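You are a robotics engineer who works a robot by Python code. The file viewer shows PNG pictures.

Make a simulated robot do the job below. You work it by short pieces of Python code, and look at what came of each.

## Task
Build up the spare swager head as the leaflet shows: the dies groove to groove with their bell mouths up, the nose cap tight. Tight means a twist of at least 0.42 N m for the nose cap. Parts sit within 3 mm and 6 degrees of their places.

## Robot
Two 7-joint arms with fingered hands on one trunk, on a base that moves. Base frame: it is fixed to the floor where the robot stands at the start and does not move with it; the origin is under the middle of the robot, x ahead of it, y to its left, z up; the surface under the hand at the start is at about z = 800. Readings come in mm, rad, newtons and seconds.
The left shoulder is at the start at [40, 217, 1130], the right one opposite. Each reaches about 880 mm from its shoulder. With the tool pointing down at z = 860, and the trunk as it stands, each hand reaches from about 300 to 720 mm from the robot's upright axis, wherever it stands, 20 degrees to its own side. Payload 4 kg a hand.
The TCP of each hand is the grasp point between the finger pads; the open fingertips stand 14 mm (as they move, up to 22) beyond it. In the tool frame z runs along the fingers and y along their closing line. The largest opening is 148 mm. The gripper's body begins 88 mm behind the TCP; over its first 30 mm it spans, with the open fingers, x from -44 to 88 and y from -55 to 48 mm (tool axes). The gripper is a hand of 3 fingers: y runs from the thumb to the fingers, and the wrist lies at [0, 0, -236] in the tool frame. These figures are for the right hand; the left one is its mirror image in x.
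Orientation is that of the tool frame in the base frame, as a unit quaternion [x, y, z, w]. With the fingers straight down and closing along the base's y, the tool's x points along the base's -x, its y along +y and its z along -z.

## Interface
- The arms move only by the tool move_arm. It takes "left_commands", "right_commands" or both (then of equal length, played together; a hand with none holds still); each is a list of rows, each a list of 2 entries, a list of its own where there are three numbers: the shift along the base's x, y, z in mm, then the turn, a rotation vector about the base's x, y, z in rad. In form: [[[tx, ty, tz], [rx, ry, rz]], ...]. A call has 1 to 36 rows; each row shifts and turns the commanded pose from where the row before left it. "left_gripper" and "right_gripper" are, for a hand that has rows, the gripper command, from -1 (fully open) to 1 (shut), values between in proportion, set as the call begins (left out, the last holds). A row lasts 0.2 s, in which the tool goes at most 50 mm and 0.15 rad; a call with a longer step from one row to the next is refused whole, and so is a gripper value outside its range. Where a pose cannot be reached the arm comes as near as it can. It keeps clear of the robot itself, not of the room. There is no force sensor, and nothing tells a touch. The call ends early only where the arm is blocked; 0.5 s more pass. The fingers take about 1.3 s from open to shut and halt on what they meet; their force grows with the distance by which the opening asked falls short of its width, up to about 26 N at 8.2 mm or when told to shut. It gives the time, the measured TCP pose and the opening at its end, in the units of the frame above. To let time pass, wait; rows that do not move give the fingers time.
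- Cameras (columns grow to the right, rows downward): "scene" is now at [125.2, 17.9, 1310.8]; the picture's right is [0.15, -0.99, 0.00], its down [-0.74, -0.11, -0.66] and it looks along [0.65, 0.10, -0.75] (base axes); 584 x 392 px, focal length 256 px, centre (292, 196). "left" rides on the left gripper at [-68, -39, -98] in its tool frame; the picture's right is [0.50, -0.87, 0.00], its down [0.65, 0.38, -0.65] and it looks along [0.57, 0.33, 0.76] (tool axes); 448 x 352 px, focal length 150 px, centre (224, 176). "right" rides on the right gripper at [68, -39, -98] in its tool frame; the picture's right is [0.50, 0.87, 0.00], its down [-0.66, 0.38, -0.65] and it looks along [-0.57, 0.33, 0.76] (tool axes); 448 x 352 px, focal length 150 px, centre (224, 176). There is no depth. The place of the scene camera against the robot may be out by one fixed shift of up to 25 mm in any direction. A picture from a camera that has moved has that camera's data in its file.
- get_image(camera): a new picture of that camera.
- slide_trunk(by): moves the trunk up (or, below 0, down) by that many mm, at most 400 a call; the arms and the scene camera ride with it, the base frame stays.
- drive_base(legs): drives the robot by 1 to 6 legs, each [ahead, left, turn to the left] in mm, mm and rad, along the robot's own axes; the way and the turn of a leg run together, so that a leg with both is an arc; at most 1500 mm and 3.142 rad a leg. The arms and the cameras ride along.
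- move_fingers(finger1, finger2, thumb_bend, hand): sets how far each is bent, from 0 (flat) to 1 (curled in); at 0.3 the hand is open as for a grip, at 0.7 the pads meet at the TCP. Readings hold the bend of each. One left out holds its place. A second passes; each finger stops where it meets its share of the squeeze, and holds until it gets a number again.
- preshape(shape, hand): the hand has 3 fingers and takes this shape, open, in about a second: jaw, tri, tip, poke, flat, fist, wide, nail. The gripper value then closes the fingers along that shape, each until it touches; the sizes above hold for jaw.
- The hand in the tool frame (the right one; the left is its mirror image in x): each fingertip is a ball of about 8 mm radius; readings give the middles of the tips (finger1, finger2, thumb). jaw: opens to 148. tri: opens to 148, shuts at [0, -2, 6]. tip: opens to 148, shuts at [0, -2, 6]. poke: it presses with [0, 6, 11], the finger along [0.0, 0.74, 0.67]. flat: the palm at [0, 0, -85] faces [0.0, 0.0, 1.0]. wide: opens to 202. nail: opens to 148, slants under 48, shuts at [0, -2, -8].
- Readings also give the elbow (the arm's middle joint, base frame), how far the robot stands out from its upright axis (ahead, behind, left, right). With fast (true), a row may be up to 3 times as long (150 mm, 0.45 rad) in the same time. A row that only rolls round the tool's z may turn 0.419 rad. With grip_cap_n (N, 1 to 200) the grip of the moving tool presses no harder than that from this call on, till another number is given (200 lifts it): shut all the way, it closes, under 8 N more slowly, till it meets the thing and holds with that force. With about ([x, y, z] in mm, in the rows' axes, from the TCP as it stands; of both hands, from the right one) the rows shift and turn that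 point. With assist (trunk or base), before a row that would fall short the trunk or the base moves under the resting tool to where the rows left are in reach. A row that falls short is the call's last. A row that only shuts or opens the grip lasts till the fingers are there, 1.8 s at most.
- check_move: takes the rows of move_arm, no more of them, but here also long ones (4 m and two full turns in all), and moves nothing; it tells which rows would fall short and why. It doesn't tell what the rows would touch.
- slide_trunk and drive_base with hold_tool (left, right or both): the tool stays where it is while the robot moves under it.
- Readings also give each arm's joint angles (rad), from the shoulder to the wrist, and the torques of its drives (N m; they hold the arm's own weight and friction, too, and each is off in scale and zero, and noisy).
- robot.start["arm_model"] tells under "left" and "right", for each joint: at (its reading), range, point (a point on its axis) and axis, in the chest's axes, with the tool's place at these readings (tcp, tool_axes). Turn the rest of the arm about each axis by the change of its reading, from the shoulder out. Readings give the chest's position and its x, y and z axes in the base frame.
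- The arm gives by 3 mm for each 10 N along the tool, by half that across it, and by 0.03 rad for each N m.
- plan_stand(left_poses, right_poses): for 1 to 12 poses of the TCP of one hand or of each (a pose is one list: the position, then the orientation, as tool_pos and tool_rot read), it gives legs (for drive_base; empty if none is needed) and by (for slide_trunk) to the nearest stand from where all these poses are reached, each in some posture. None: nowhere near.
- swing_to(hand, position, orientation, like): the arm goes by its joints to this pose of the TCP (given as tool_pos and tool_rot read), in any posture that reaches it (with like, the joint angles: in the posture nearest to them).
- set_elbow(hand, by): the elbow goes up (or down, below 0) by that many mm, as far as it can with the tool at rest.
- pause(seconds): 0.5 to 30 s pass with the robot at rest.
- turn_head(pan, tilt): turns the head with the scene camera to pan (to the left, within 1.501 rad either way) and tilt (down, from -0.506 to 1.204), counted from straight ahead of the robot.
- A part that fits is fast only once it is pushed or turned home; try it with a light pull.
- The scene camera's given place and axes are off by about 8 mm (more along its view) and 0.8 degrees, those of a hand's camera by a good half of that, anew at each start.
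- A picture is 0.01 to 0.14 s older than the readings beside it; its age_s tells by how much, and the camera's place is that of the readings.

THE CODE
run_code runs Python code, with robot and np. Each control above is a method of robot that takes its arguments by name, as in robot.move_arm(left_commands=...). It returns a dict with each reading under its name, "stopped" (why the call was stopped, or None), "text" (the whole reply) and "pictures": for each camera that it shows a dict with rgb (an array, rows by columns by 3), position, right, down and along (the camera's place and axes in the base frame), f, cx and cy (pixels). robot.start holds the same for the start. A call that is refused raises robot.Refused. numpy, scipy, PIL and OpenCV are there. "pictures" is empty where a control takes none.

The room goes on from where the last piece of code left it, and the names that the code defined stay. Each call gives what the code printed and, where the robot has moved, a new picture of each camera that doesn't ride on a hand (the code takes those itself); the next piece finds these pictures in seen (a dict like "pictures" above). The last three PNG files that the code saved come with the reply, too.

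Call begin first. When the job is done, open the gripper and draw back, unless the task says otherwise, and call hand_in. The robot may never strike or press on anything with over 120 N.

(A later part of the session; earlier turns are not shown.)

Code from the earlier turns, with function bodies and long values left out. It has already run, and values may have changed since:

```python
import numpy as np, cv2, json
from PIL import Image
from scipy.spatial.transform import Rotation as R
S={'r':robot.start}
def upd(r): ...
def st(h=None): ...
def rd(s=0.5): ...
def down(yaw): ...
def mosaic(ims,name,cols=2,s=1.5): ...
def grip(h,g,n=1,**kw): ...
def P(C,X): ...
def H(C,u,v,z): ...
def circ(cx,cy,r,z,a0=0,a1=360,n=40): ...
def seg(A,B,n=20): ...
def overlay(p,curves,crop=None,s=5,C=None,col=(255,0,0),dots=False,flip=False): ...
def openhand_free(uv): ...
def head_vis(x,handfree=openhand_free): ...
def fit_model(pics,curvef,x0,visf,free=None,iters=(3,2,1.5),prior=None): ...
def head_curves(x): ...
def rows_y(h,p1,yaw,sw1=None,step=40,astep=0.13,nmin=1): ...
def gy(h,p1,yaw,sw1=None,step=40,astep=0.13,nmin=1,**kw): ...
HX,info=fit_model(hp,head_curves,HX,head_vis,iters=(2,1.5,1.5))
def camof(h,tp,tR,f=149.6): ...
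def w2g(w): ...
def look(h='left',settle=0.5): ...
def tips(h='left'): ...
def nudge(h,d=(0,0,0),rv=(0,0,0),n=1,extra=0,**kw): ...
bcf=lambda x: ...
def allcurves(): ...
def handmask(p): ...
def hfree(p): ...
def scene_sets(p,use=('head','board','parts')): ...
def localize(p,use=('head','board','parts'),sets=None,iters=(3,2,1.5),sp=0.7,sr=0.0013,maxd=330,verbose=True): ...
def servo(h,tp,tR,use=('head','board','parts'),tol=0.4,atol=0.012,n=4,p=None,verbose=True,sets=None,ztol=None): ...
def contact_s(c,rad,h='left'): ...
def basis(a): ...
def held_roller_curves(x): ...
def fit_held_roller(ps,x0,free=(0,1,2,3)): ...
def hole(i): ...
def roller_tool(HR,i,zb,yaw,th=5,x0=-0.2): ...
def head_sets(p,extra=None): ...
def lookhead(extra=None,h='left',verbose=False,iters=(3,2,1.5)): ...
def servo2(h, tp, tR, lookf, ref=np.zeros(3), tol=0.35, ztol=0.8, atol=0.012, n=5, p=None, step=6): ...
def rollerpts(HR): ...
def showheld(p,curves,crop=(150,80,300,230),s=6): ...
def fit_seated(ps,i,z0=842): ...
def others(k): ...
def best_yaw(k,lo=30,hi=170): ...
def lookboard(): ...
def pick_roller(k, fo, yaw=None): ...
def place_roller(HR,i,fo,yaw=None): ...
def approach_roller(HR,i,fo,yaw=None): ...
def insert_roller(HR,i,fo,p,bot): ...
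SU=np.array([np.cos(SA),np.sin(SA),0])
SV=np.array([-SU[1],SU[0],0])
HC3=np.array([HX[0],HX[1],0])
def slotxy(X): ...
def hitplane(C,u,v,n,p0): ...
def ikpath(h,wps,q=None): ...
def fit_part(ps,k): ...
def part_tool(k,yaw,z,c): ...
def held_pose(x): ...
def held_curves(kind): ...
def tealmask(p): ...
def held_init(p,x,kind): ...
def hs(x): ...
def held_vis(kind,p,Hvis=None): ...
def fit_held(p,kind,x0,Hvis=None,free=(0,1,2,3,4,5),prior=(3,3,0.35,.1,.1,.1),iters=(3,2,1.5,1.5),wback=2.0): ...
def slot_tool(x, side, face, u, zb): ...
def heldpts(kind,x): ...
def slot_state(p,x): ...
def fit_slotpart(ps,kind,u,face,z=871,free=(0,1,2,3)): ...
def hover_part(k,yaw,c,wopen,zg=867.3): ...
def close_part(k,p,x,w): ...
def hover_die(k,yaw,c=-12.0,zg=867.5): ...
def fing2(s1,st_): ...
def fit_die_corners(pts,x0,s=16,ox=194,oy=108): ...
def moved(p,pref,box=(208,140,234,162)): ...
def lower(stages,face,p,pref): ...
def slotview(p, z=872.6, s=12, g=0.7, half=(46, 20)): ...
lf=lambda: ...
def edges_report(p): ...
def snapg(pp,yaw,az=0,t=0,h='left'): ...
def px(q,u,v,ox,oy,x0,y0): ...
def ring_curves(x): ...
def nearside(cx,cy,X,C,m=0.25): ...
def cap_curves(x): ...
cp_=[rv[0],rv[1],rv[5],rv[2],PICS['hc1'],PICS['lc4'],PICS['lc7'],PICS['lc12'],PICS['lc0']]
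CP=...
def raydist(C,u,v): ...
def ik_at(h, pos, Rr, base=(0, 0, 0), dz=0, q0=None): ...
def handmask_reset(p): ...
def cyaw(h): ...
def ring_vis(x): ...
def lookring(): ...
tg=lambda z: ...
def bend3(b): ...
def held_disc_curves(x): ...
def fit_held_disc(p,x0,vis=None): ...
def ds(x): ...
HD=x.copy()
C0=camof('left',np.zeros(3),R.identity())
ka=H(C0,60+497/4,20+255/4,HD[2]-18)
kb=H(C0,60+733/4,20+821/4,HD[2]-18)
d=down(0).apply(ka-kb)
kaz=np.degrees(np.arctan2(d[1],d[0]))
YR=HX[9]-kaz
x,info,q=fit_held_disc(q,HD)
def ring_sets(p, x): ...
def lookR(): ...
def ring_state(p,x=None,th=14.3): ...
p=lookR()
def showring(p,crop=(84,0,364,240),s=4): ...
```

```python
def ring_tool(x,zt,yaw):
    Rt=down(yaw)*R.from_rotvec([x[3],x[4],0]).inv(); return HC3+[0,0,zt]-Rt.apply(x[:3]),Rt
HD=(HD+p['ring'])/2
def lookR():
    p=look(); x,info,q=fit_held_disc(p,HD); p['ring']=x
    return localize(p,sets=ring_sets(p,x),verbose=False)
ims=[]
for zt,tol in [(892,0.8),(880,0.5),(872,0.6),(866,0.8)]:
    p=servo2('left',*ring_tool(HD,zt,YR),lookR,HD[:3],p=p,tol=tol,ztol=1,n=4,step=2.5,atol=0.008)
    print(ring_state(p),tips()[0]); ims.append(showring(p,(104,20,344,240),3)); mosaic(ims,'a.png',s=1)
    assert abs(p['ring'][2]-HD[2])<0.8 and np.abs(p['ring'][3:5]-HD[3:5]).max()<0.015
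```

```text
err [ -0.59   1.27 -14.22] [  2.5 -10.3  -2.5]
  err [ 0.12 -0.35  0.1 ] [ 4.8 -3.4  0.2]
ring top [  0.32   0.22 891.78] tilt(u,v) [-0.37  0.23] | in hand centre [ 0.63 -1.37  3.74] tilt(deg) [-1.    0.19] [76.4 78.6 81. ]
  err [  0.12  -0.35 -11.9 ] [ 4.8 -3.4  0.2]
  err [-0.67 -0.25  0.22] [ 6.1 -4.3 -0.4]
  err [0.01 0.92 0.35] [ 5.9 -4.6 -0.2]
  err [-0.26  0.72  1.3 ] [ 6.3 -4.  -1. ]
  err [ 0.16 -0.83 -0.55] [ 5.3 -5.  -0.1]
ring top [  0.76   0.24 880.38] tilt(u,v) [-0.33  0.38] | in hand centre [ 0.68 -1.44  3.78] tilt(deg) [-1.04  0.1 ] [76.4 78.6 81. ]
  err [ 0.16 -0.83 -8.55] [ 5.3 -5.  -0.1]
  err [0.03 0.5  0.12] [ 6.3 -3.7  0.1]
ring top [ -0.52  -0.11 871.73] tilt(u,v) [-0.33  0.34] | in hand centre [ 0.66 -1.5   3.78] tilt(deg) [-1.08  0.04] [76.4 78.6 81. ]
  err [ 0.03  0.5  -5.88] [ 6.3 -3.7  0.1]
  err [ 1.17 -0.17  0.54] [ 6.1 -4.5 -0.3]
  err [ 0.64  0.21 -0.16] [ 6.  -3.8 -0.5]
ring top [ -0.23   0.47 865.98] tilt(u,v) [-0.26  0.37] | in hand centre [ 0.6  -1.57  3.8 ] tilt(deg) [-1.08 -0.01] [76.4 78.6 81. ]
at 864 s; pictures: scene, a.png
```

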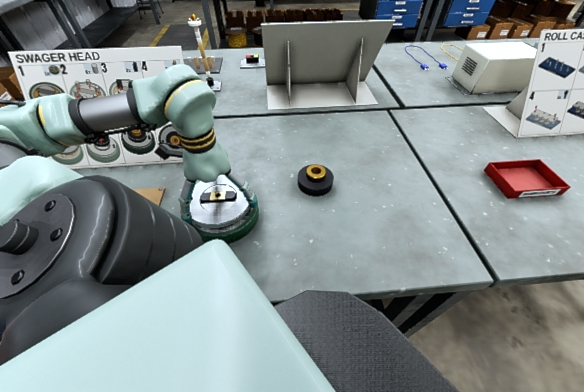

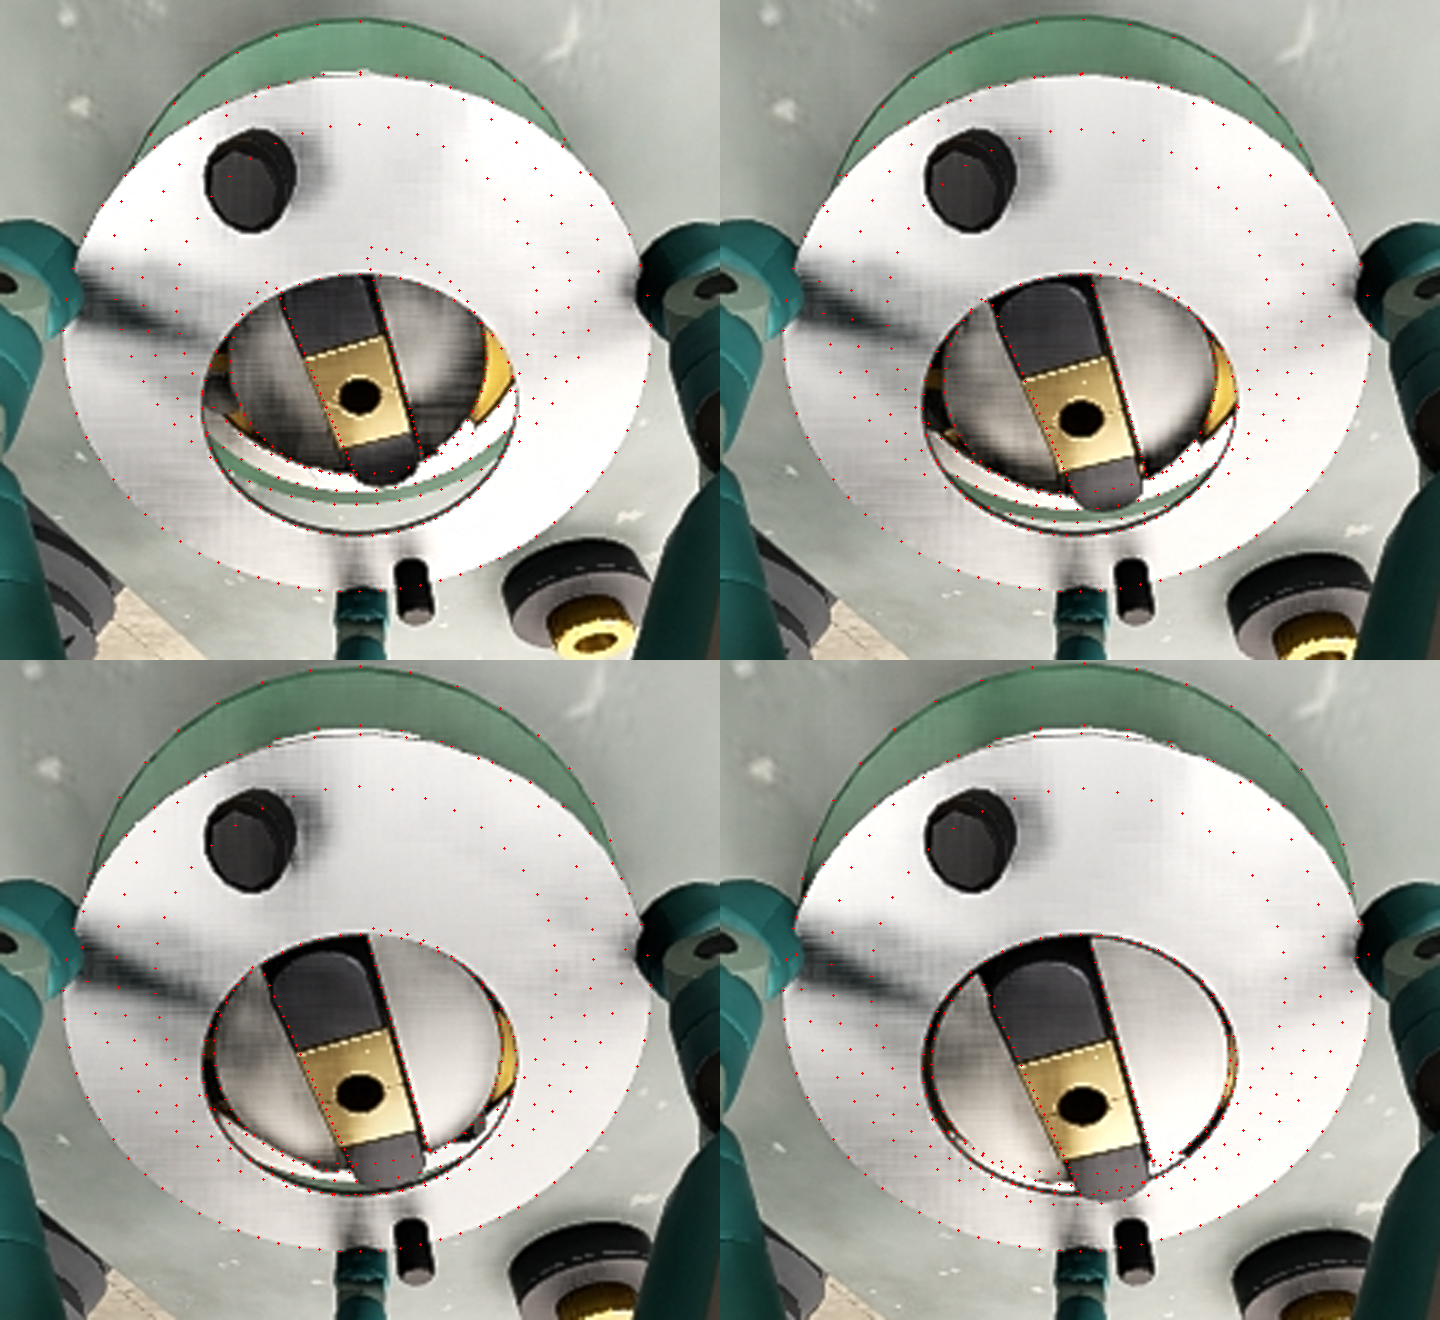

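```python
def lookR():
    p=look(); x,info,q=fit_held_disc(p,HD,vis=lambda ci,X,uv:ci==0 or uv[1]<125); p['ring']=x
    return localize(p,sets=ring_sets(p,x),verbose=False)
ims=[]
for zt,tol in [(858,0.8),(853,0.6),(850.3,0.8)]:
    p=servo2('left',*ring_tool(HD,zt,YR),lookR,HD[:3],p=p,tol=tol,ztol=0.8,n=3 if zt>851 else 1,step=2,atol=0.012)
    print(ring_state(p),tips()[0]); ims.append(showring(p,(104,0,344,240),3)); mosaic(ims,'a.png',s=1)
    assert abs(p['ring'][2]-HD[2])<1.0 and np.abs(p['ring'][3:5]-HD[3:5]).max()<0.015
```

```text
err [ 0.64  0.21 -8.16] [ 6.  -3.8 -0.5]
  err [-0.74  0.27  1.41] [ 5.7 -4.1 -0.1]
  err [-0.49  0.52 -0.69] [ 6.3 -4.4 -0.4]
ring top [ -0.46  -0.61 858.42] tilt(u,v) [-0.18  0.4 ] | in hand centre [ 0.65 -1.47  3.89] tilt(deg) [-1.06 -0.12] [76.4 78.6 81. ]
  err [-0.49  0.52 -5.69] [ 6.3 -4.4 -0.4]
  err [ 0.07 -0.83  0.26] [ 5.2 -3.9  0.9]
  err [ 0.65 -0.16  0.51] [ 5.6 -4.3 -0.2]
  err [ 0.64 -0.1   0.53] [ 4.9 -3.6 -0.2]
ring top [ -0.02   0.56 852.14] tilt(u,v) [-0.21  0.43] | in hand centre [ 0.68 -1.5   3.95] tilt(deg) [-1.15 -0.01] [76.4 78.6 81. ]
  err [ 0.64 -0.1  -2.17] [ 4.9 -3.6 -0.2]
  err [-0.59  0.33 -0.01] [ 5.3 -2.8  0.4]
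ring top [ -0.27  -0.66 850.06] tilt(u,v) [-0.18  0.28] | in hand centre [ 0.65 -1.46  3.87] tilt(deg) [-1.04 -0.04] [76.4 78.6 81. ]
at 872 s; pictures: scene, a.png
```

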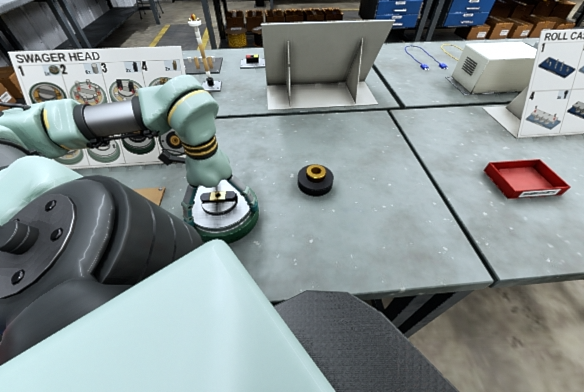

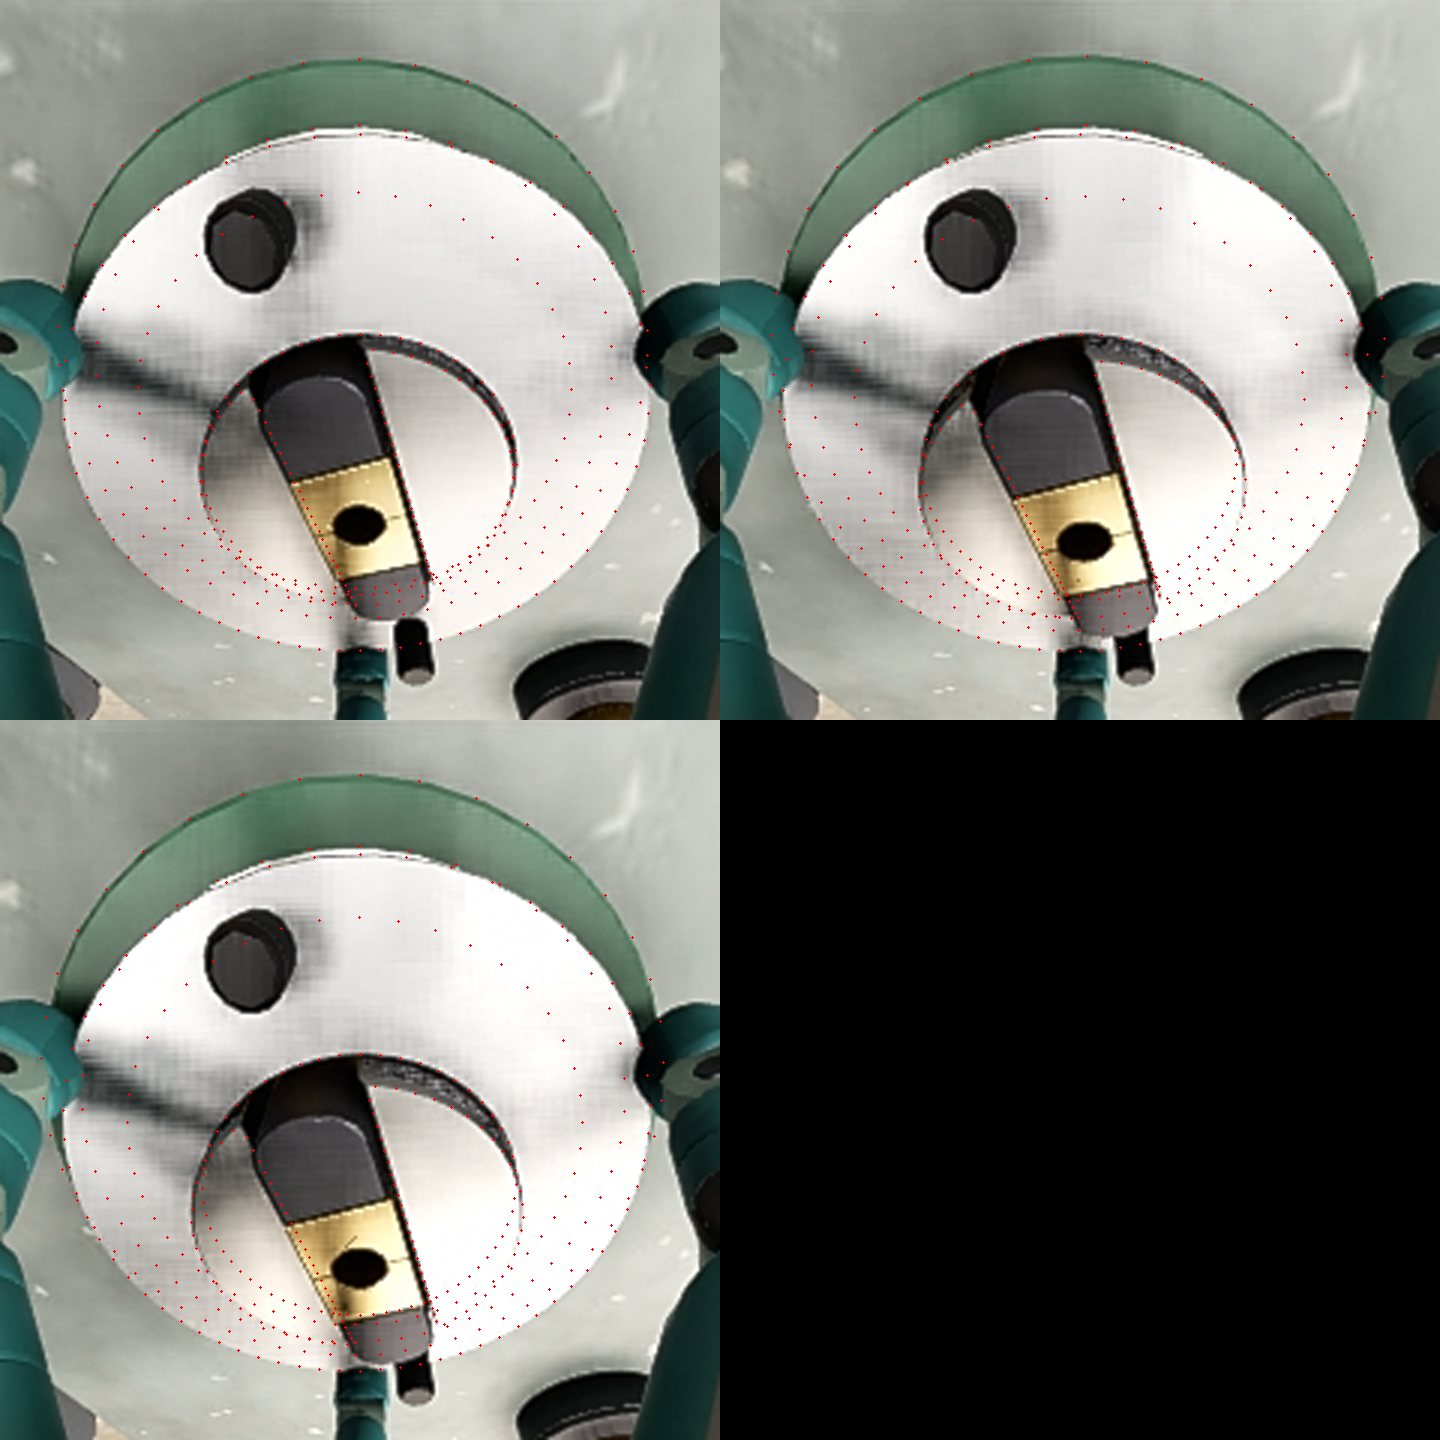

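```python
print(bend3(0.28)); print(bend3(0.23)); nudge('left',[0,0,55],n=7)
def seated_sets(p,zt=850.2):
    hf=hfree(p); cv=head_curves(HX); c=HC3+[0,0,872.6]
    def v(ci,X,uv,C):
        if not hf(uv): return False
        if ci in (6,7): return True
        if ci!=12: return False
        Y=X+(C['c']-X)*(zt-X[2])/(C['c'][2]-X[2]); return np.hypot(*(Y-HC3)[:2])>77
    dc=[seg(c+SU*a-SV*10,c+SU*a+SV*10,14) for a in (-17.2,17.3)]+[circ(HX[0],HX[1],6.6,872.4,n=24)]
    return [(cv,v),(dc,lambda ci,X,uv,C:hf(uv))]
def lookS():
    p=look(); return localize(p,sets=seated_sets(p))
qs=[lookS()]
gy('left',[520,-10,915],150); qs.append(lookS())
q=snapg([560,-60,910],0,130,35); qs.append(localize(q,sets=seated_sets(q)))
x,info=fit_model(qs,lambda x:[R.from_rotvec([x[3],x[4],0]).apply(circ(0,0,73.75,0,n=80))+x[:3]],[HX[0],HX[1],850,0,0],lambda x:(lambda ci,X,uv,C:openhand_free(uv) and nearside(HX[0],HX[1],X,C,-0.75)),iters=(2,1.5)); print(slotxy(x[:3]).round(2),np.degrees(x[3:]).round(2),info)
mosaic([overlay(q,[],(104,0,344,240),3) for q in qs],'a.png',s=1)
```

```text
(array([85.1, 83.7, 85.2]), array([5. , 5. , 5.1]), 131.2)
(array([90. , 90.3, 90. ]), array([2. , 1.6, 2.6]), 141.8)
loc n 118 med px 0.3 shift [-0.64  0.41 -0.76] [-0.5  0.5 -0.2] tool [496.77  34.73 909.41]
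loc n 112 med px 0.36 shift [-0.37  0.95  0.14] [ 0.3  0.4 -0. ] tool [519.37  -7.43 915.22]
loc n 88 med px 0.34 shift [-0.06 -0.21  0.29] [0.1 0.8 0.1] tool [559.88 -62.4  909.9 ]
[ -0.37  -0.17 849.66] [ 0.41 -0.65] (87, 0.21689430863116516)
at 885 s; pictures: scene, a.png
```

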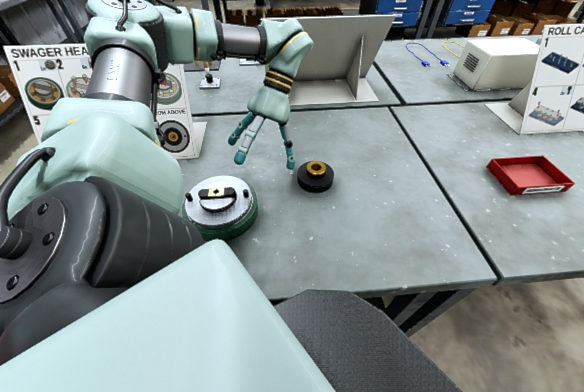

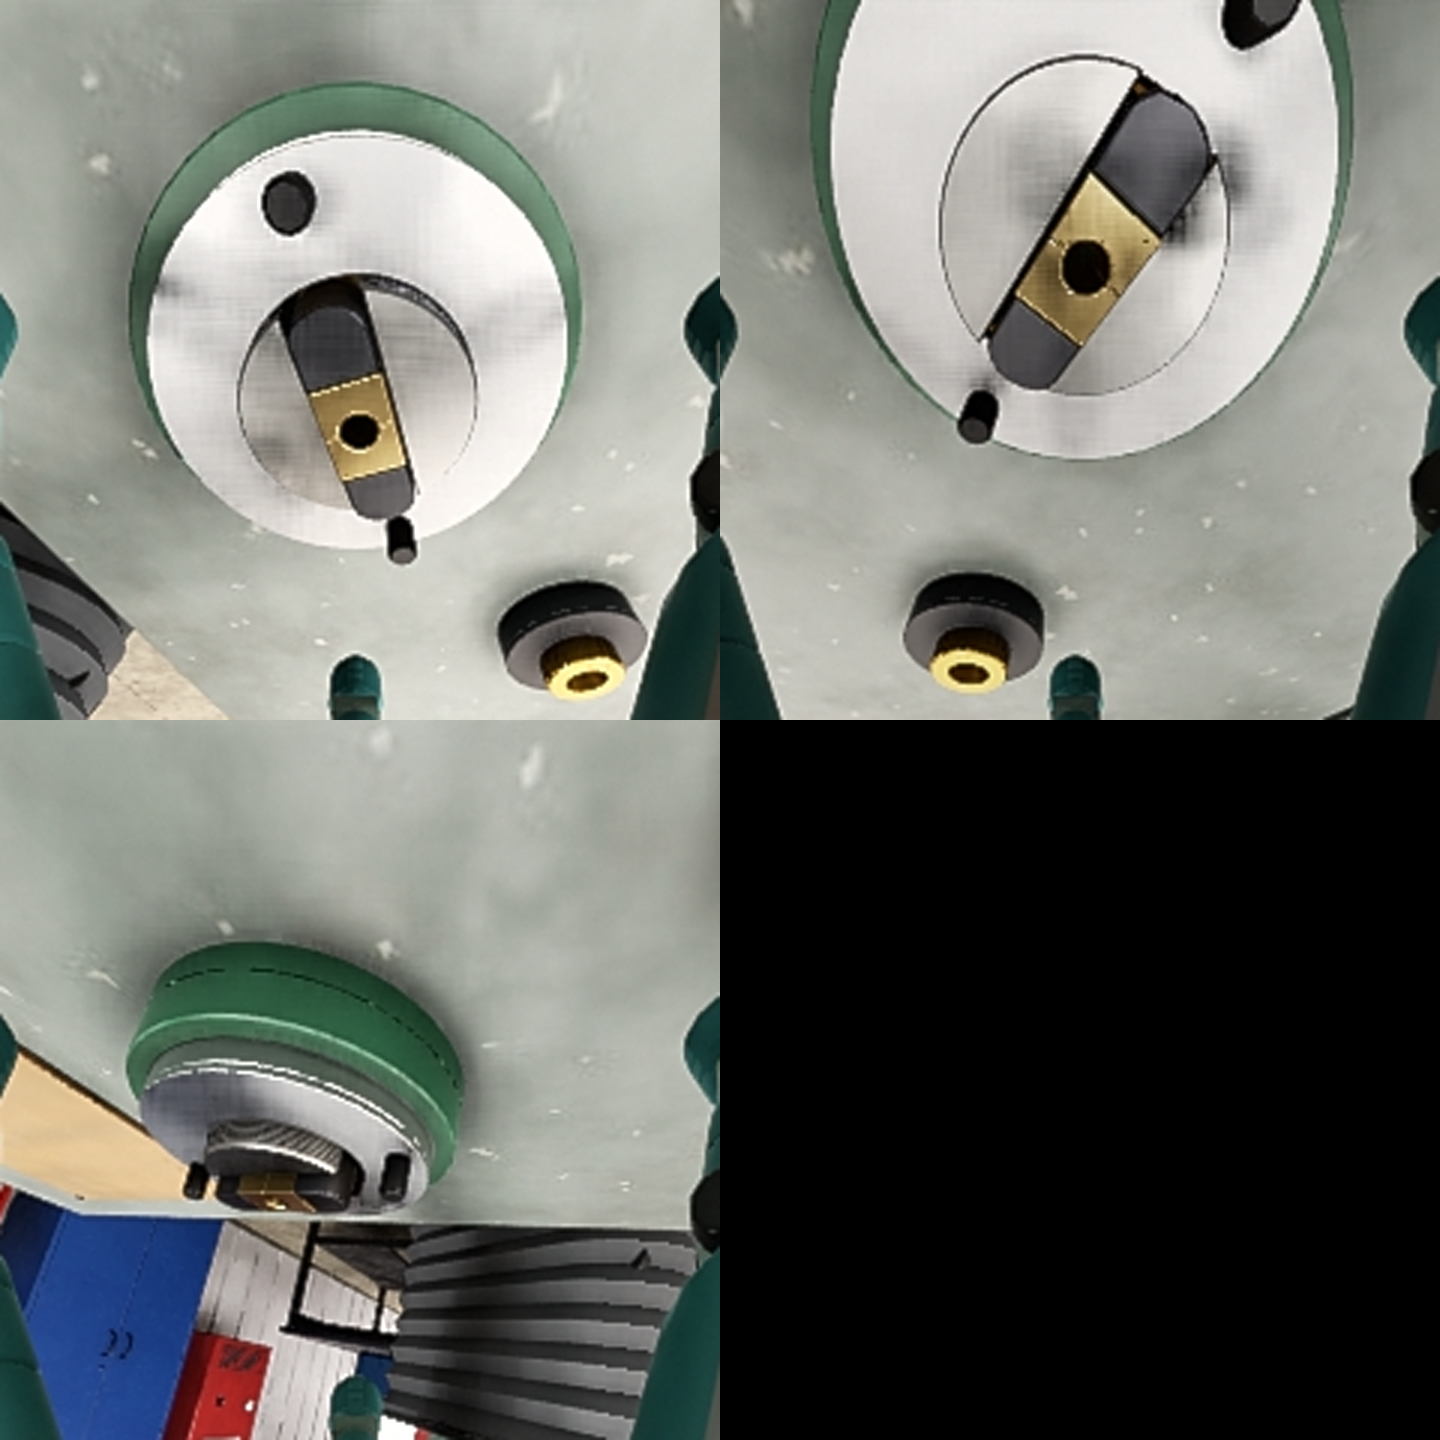

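```python
gy('left',[540,-100,980],30); gy('left',[520,-170,1020],46)
r=upd(robot.drive_base(legs=[[0,0,0.6]])); print(r['robot x, y, heading'],r['stopped'])
if not r['stopped']:
    r=upd(robot.drive_base(legs=[[0,0,-r['robot x, y, heading'][2]]]))
r=upd(robot.turn_head(pan=0.05,tilt=0.85))
print(r['text'])
```

```text
[-9.4, 3.4, -0.506] None
t: 893.8
left_tool_pos: [377.4, 401.3, 1018.5]
left_tool_rot: [0.816, -0.578, 0.0, 0.001]
left_gripper_width: 141.7
left_shape: fingers
left_bend: [0.23, 0.23, 0.14]
left_fingertips: [[-78.0, 45.0, 2.0], [77.9, 45.7, 1.6], [0.5, -90.0, 2.6]]
left_joint angles: [2.084, 1.26, -1.759, 1.96, -2.117, 2.244, 0.248]
left_joint torques: [9.45, -7.41, 7.07, -1.37, -0.1, -0.01, 0.05]
left_elbow: [154.4, 555.1, 1189.2]
right_tool_pos: [286.2, -178.5, 1114.9]
right_tool_rot: [0.005, 1.0, 0.002, 0.003]
right_gripper_width: 147.9
right_shape: jaw
right_bend: [0.3, 0.3, 0.3]
right_fingertips: [[70.9, 40.8, 5.7], [-70.8, 40.9, 6.2], [0.1, -81.9, 6.4]]
right_joint angles: [2.632, 0.728, -2.005, 2.241, 2.88, -1.691, 0.223]
right_joint torques: [9.88, -4.6, 3.84, -3.61, 0.02, -0.03, -0.01]
right_elbow: [178.2, -438.7, 1372.5]
trunk travel left (down, up): [-296.0, 210.0]
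robot x, y, heading: [-16.8, -1.8, -0.003]
stands out: [487.0, 276.0, 626.0, 512.0]
chest position: [-10.1, 0.2, 1124.6]
chest axes: [[1.0, -0.0025, -0.0032], [0.0025, 1.0, -0.0009], [0.0032, 0.0009, 1.0]]
head pan, tilt: [0.052, 0.852]
at 894 s; pictures: scene
```

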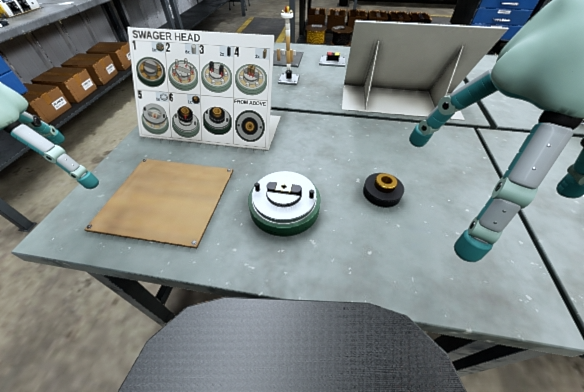

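```python
r=upd(robot.drive_base(legs=[[0,0,-0.32]])); print(r['robot x, y, heading'],r['stopped'])
upd(robot.turn_head(pan=0.3,tilt=0.85))
print(ikpath('left',[([520,0,980],140),([555,-212,900],170),([555,-212,842],170),([499,35,930],200),([499,35,895],200),([499,35,895],60),([499,35,895],-90)]))
upd(robot.preshape(shape='jaw',hand='left')); grip('left',-1,2)
gy('left',[520,0,980],140); gy('left',[545,-200,920],120); qa=look(); gy('left',[555,-212,890],170); qb=look(); st('left')
def cap_vis(x): return lambda ci,X,uv,C:openhand_free(uv) and (ci in(1,2) or nearside(x[0],x[1],X,C,0.3 if ci==3 else -0.5))
CP2,info=fit_model([qa,qb]+cp_,cap_curves,CP,cap_vis,iters=(3,2,1.5)); print(CP2.round(2),info)
mosaic([overlay(q,cap_curves(CP2),(154,50,294,200),5,dots=True) for q in (qa,qb)],'a.png',s=1)
```

```text
[-13.5, 0.7, -0.329] None
[(array([ 1.72,  0.61, -1.51,  1.69, -2.15,  2.11,  1.56]), np.float64(0.0)), (array([ 1.56, -0.04, -1.49,  0.83, -2.29,  1.99,  1.93]), np.float64(0.0)), (array([ 1.46, -0.04, -1.48,  0.81, -2.32,  1.89,  1.96]), np.float64(0.0)), (array([ 1.5 ,  0.71, -1.34,  1.86, -2.34,  2.2 ,  2.61]), np.float64(0.0)), (array([ 1.42,  0.72, -1.34,  1.87, -2.38,  2.14,  2.64]), np.float64(0.0)), (array([ 1.67,  0.73, -1.69,  1.87, -2.08,  1.8 ,  0.37]), np.float64(0.0)), (array([ 1.85,  0.69, -1.96,  1.87, -1.88,  1.56, -2.16]), np.float64(0.0))]
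left t 905.1 [ 555.7 -211.7  891.7] rot [ 0.996 -0.088 -0.003 -0.002] w 147.3 j [1.562, -0.024, -1.525, 0.862, -2.244, 1.955, 1.97]
[ 555.17 -212.39  827.06   47.78  846.95   24.53   13.41  800.76   47.93] (881, 0.2574570384730377)
at 905 s; pictures: scene, a.png
```

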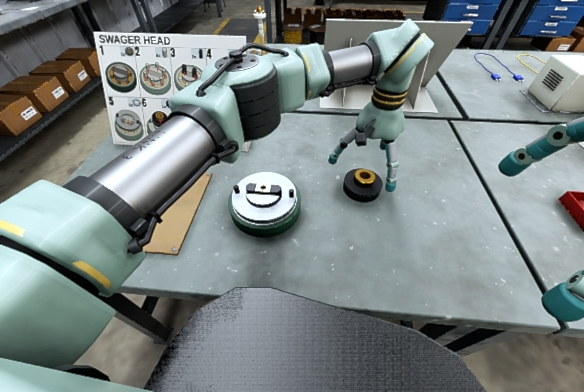

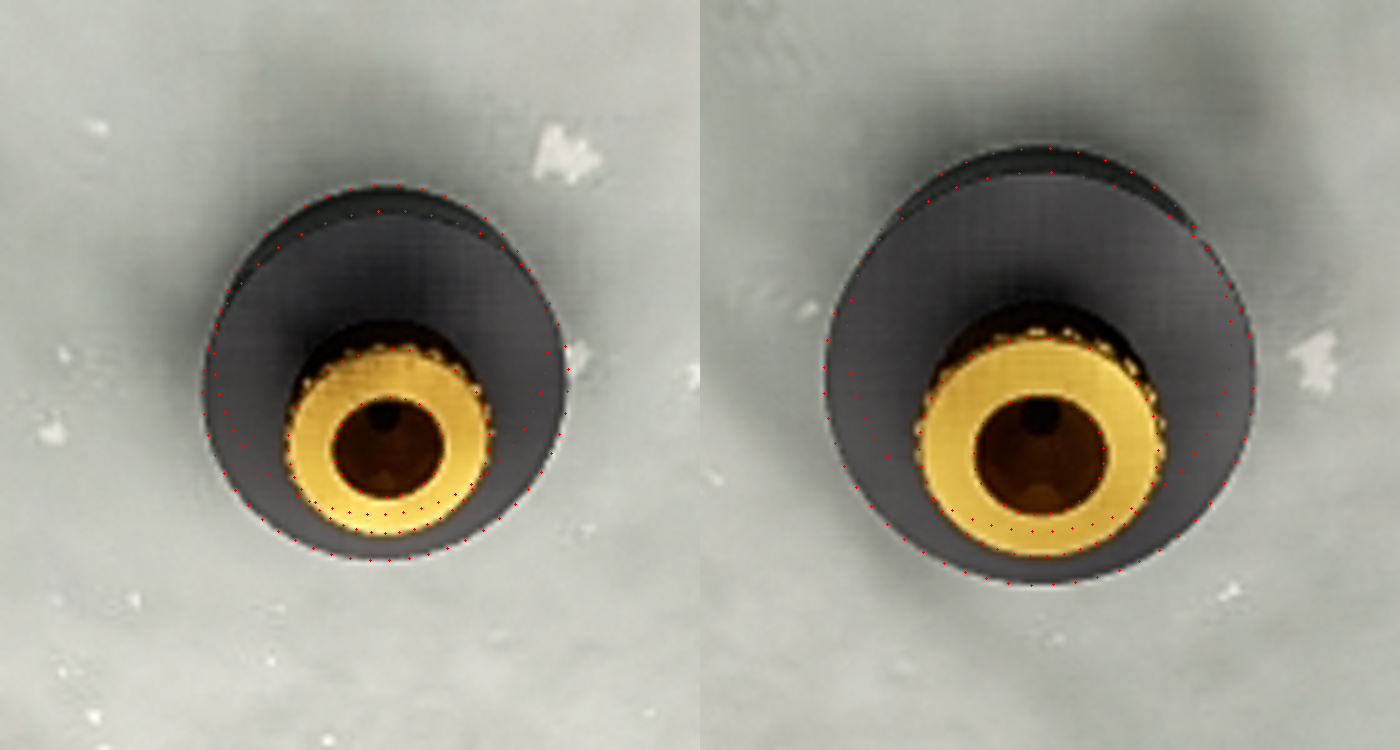

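```python
CP=CP2; grip('left',w2g(66),2); YC=190
def lookcap():
    p=look(); tm=tealmask(p)
    return localize(p,sets=[(cap_curves(CP),lambda ci,X,uv,C:not tm[int(uv[1]),int(uv[0])] and (ci==2 or (ci==1 and not nearside(CP[0],CP[1],X,C,0)) or (ci==0 and nearside(CP[0],CP[1],X,C,-0.3)) or (ci==3 and nearside(CP[0],CP[1],X,C,0.4))))],verbose=False)
tg=lambda z: np.array([CP[0],CP[1],z])
gy('left',tg(875),YC)
p=servo2('left',tg(866),down(YC),lookcap,tol=0.8,ztol=1.5,n=3,atol=0.007)
p=servo2('left',tg(845),down(YC),lookcap,p=p,tol=0.6,ztol=0.8,n=4,step=3,atol=0.008)
def held_cap_curves(x):
    Rr=R.from_rotvec([x[3],x[4],0])   # origin: middle of the boss's top; tool z points down
    return [Rr.apply(circ(0,0,r,z,n=n))+x[:3] for r,z,n in [(13.4,0,30),(24.3,0,40),(47.8,19.9,70),(47.9,46.3,70)]]
def fit_held_cap(p,x0,usebot=True):
    q=dict(p,C=camof('left',np.zeros(3),R.identity())); tm=cv2.dilate(tealmask(p),np.ones((3,3)))
    def vis(ci,X,uv,C):
        if tm[int(uv[1]),int(uv[0])]: return False
        if ci==0: return True
        if ci==1: return not nearside(0,0,X,C,-0.2)
        if ci==2: return uv[1]<108 and nearside(0,0,X,C,-0.5) or (uv[1]>150 and abs(uv[0]-223)>34 and uv[1]<190)
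        return usebot and nearside(0,0,X,C,0.3) and uv[1]<108
    x,info=fit_model([q],held_cap_curves,x0,lambda x:vis,iters=(3,2,1.5),prior=[3,3,1.5,.05,.05])
    return x,info,q
K0=np.r_[p['vtR'].inv().apply(tg(CP[4])-p['vtp']),0,0]
x,info,q=fit_held_cap(p,K0); print(ds(x),info); a=overlay(q,held_cap_curves(x),(144,60,304,220),4,dots=True)
grip('left',w2g(42),1); grip('left',w2g(42),3); print(tips())
q=look(); x,info,q=fit_held_cap(q,x); print('closed',ds(x),info)
nudge('left',[0,0,10],n=4); rd(1); q=look(); x,info,q=fit_held_cap(q,x); print('lifted',ds(x),info,tips())
mosaic([a,overlay(q,held_cap_curves(x),(144,60,304,220),4,dots=True)],'a.png',s=1)
```

```text
err [ 1.42 -1.41 -8.96] [4.  2.8 0.7]
  err [-0.59  0.53  1.24] [4.1 2.5 1.4]
  err [ -0.59   0.53 -19.76] [4.1 2.5 1.4]
  err [ 1.32  0.56 -0.91] [5.  2.6 1.9]
  err [-0.33 -0.47  0.01] [3.6 2.1 0.6]
centre [-0.2   0.69 -1.94] tilt(deg) [ 0.77 -0.41] (91, 0.1395713677271165)
(array([29.7, 27.6, 30.1]), array([4.9, 5. , 4.6]), 48.2)
closed centre [-0.26  0.05 -2.95] tilt(deg) [ 0.49 -0.1 ] (82, 0.21811143055198706)
lifted centre [-0.65 -0.05 -2.42] tilt(deg) [0.78 0.58] (85, 0.22538627421408247) (array([30.9, 28.7, 30.1]), array([3.7, 5.4, 4.6]), 47.0)
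at 920 s; pictures: scene, a.png
```

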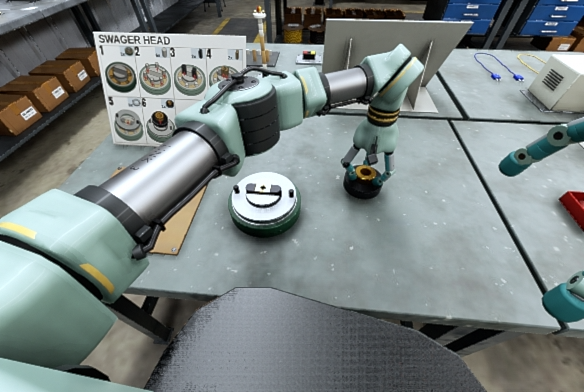

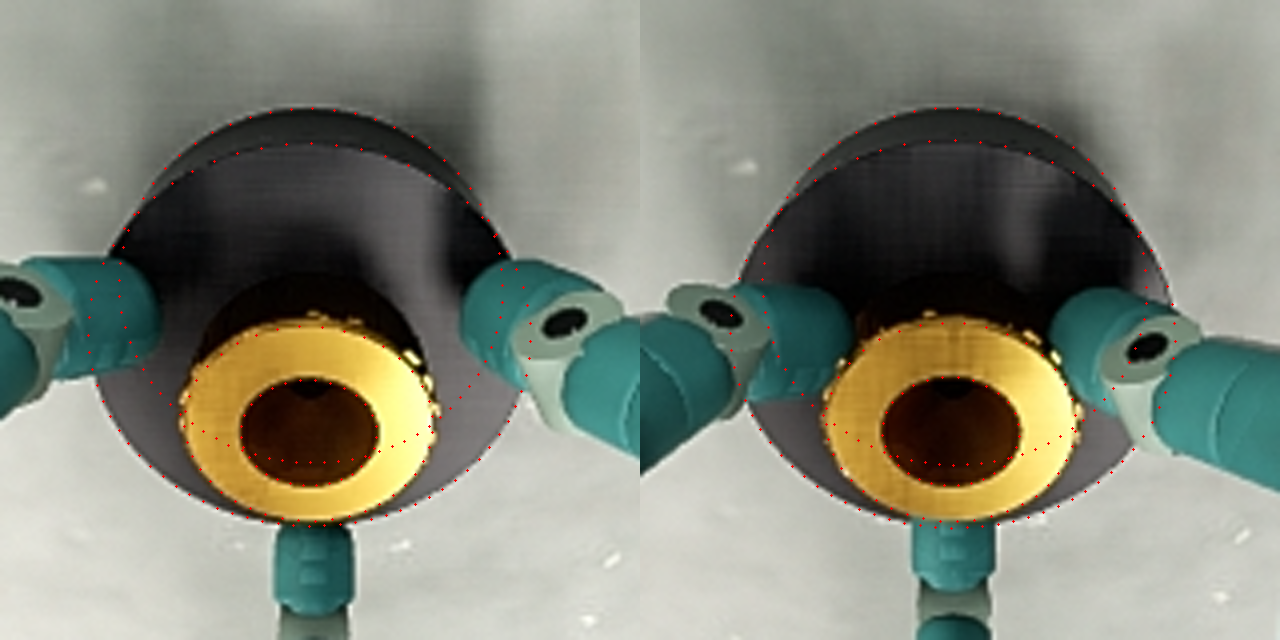

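```python
HC_=x.copy(); HC_[3:5]-=np.radians([0.5,-0.3])
nudge('left',[0,0,88],n=8); YC=200; gy('left',[HX[0],HX[1],942],YC,step=15)
RS=HC3-0.37*SU-0.17*SV
def cap_sets(p,x):
    C=camof('left',np.zeros(3),R.identity()); m=handmask(p).copy(); o=np.zeros((352,448),np.uint8)
    cv2.fillConvexPoly(o,cv2.convexHull(np.round(P(C,np.vstack(held_cap_curves(x)))).astype(np.int32)),1); m|=cv2.dilate(o,np.ones((7,7)))
    hf=lambda uv: m[min(351,max(0,int(uv[1]))),min(447,max(0,int(uv[0])))]==0
    def v(ci,X,uv,C):
        if not hf(uv): return False
        if ci==1: return not nearside(HX[0],HX[1],X,C,0.3)
        Y=X+(C['c']-X)*(850.2-X[2])/(C['c'][2]-X[2]); return np.hypot(*(Y-HC3)[:2])>77
    return [([circ(HX[0],HX[1],HX[12],HX[14],n=150),circ(RS[0],RS[1],73.75,850.0,n=120)],v)]
def lookC(verbose=False):
    p=look(); x,info,q=fit_held_cap(p,HC_); p['cap']=x
    return localize(p,sets=cap_sets(p,x),verbose=verbose)
def cap_tool(x,zb,yaw):
    Rr=R.from_rotvec([x[3],x[4],0]); bot=x[:3]+Rr.apply([0,0,46.3]); Rt=down(yaw)*Rr.inv(); return HC3+[0,0,zb]-Rt.apply(bot),Rt,bot
def cap_state(p,x):
    Rr=R.from_rotvec([x[3],x[4],0]); n=(p['vtR']*Rr).apply([0,0,1]); b=p['vtp']+p['vtR'].apply(x[:3]+Rr.apply([0,0,46.3]))
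    return 'bottom %s tilt %s | in hand %s'%(slotxy(b).round(2),np.degrees([n@SU,n@SV]).round(2),ds(x))
def showcap(p,crop=(104,0,344,220),s=3):
    return overlay(p,[circ(HX[0],HX[1],HX[12],HX[14],n=100),circ(RS[0],RS[1],73.75,850.0,n=100),circ(HX[0],HX[1],40.3,863.5,n=60)]+[p['vtR'].apply(c)+p['vtp'] for c in held_cap_curves(p['cap'])],crop,s,dots=True)
p=lookC(True); print(cap_state(p,p['cap']))
tp,tR,bot=cap_tool(HC_,885,YC)
p=servo2('left',tp,tR,lookC,bot,p=p,tol=0.8,ztol=1.5,n=3,atol=0.007); print(cap_state(p,p['cap'])); a=showcap(p)
p=servo2('left',*cap_tool(HC_,876,YC)[:2],lookC,bot,p=p,tol=0.5,ztol=1,n=5,atol=0.009); print(cap_state(p,p['cap']))
mosaic([a,showcap(p)],'a.png',s=1); st('left'); print(S['r']['left_joint torques'])
```

```text
loc n 134 med px 0.24 shift [ 0.41 -0.8  -0.91] [-0.4 -0.  -0.2] tool [498.82  35.3  941.76]
bottom [  1.35   0.46 897.24] tilt [0.95 0.34] | in hand centre [-0.14 -0.12 -1.78] tilt(deg) [ 0.65 -0.15]
  err [ -0.15  -1.15 -12.89] [-17.3  15.6   0.2]
  err [-0.02  0.05  0.12] [ 6.1 -0.7 -1.4]
bottom [  0.1    0.3  884.09] tilt [-0.59  1.13] | in hand centre [ 0.04 -0.09 -1.64] tilt(deg) [ 0.59 -0.23]
  err [-0.02  0.05 -8.88] [ 6.1 -0.7 -1.4]
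  err [ 0.61 -0.94 -0.5 ] [ 5.7  0.9 -2.4]
  err [ 0.34  0.13 -0.44] [ 6.   0.9 -1.9]
bottom [  0.05   0.63 875.75] tilt [-0.44  0.83] | in hand centre [-0.1  -0.13 -1.74] tilt(deg) [0.61 0.01]
left t 930.9 [499.5  35.3 920.8] rot [ 0.985  0.175 -0.007  0.007] w 46.7 j [1.48, 0.73, -1.346, 1.883, -2.321, 2.15, 2.646]
[17.54, -0.36, 9.17, 0.11, -0.03, 0.04, 0.05]
at 931 s; pictures: scene, a.png
```

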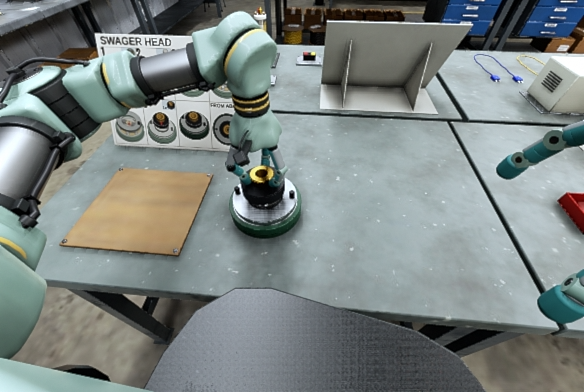

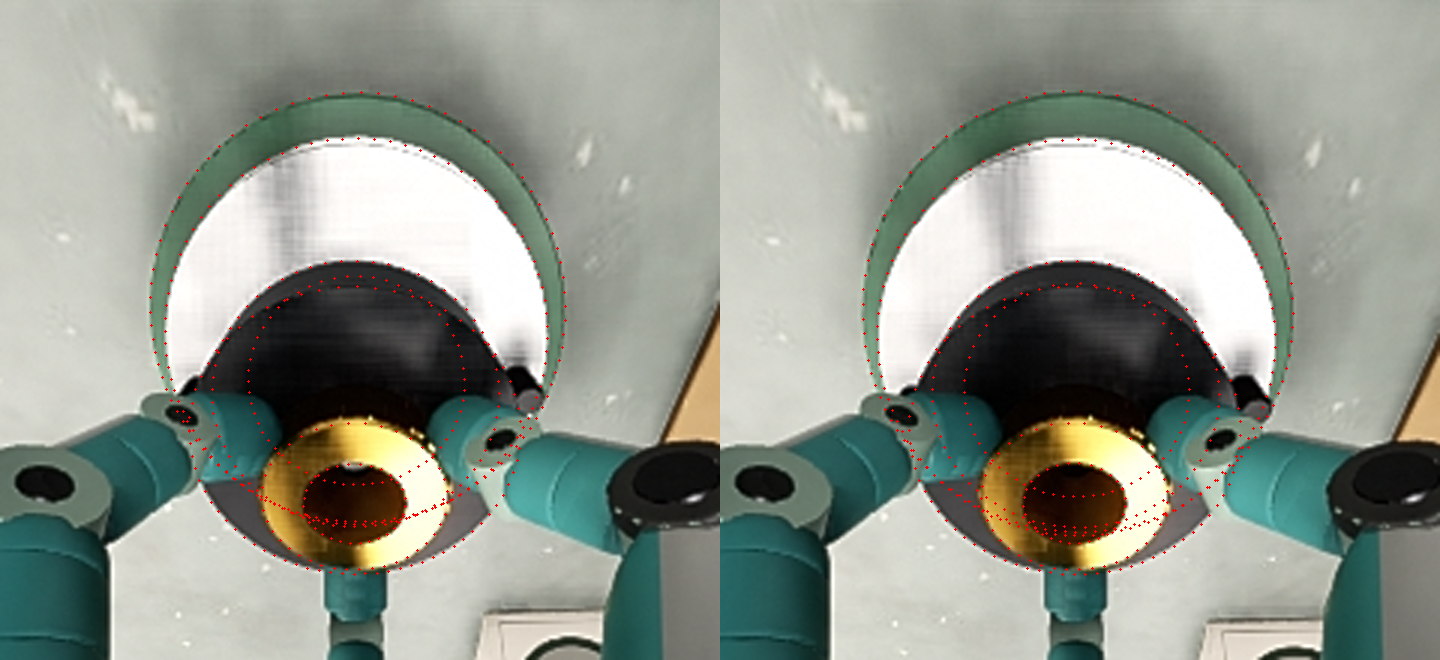

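```python
HC_=np.r_[-0.1,-0.1,-1.75,np.radians([0.35,0.0])]
tp,tR,bot=cap_tool(HC_,875.5,YC)
nudge('left',tp-p['vtp'],(tR*p['vtR'].inv()).as_rotvec(),n=3)
p=servo2('left',tp,tR,lookC,bot,tol=0.45,ztol=1,n=5,atol=0.008); print(cap_state(p,HC_))
z0=(p['vtp']+p['vtR'].apply(bot))[2]; zc=z0; LOG=[]
for i in range(10):
    b=p['vtp']+p['vtR'].apply(bot); e=(HC3-b)[:2]; e=e*0.5*(np.linalg.norm(e)>0.5)
    nudge('left',[e[0],e[1],-2.5],n=2); zc-=2.5; p=lookC(); b=p['vtp']+p['vtR'].apply(bot)
    print(round(zc,1),slotxy(b).round(2),'lag',round(b[2]-zc,1),ds(p['cap']),S['r']['left_joint torques'])
    if b[2]-zc>2.2 or p['cap'][2]<HC_[2]-1.3: break
Image.fromarray(showcap(p,s=4)).save('a.png')
```

```text
err [-0.21 -0.23 -0.02] [ 1.3 -8.2  0.2]
  err [0.59 0.12 0.26] [ 1.7 -0.  -0.9]
  err [0.29 0.11 0.32] [ 1.7 -0.  -1. ]
bottom [ -0.15   0.27 875.18] tilt [-0.1  -0.01] | in hand centre [-0.1  -0.1  -1.75] tilt(deg) [0.35 0.  ]
872.7 [ -0.33   0.04 872.92] lag 0.2 centre [-0.1   0.17 -1.7 ] tilt(deg) [ 0.9  -0.07] [17.67, 0.08, 9.11, 0.23, -0.05, 0.04, 0.05]
870.2 [ -0.38  -0.32 870.87] lag 0.7 centre [-0.15  0.14 -1.74] tilt(deg) [0.9 0. ] [17.77, -0.11, 9.04, 0.15, -0.05, 0.04, 0.05]
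867.7 [ -0.63   0.47 868.63] lag 1.0 centre [-0.09  0.15 -1.68] tilt(deg) [ 0.88 -0.08] [17.67, 0.58, 9.07, 0.13, -0.05, 0.02, 0.04]
865.2 [  0.22  -0.03 866.  ] lag 0.8 centre [-0.02  0.1  -1.79] tilt(deg) [ 0.88 -0.12] [17.53, -0.41, 9.12, 0.22, -0.05, 0.03, 0.05]
862.7 [ -0.11  -0.1  862.86] lag 0.2 centre [ 0.04  0.12 -1.73] tilt(deg) [ 0.82 -0.18] [17.65, -0.22, 9.11, 0.29, -0.05, 0.03, 0.06]
860.2 [ -0.26  -0.41 860.64] lag 0.5 centre [ 0.06  0.13 -1.7 ] tilt(deg) [ 0.82 -0.2 ] [17.54, 0.13, 9.09, 0.31, -0.04, 0.02, 0.06]
857.7 [ -0.37  -0.44 858.21] lag 0.5 centre [ 0.3   0.26 -1.55] tilt(deg) [ 0.72 -0.01] [17.44, 0.03, 9.08, 0.98, 0.55, 0.47, 0.06]
855.2 [ -0.29  -0.55 857.63] lag 2.4 centre [ 0.13  0.25 -1.92] tilt(deg) [0.72 0.02] [15.59, -0.63, 7.56, 0.35, 0.13, 0.03, 0.04]
at 944 s; pictures: scene, a.png
```

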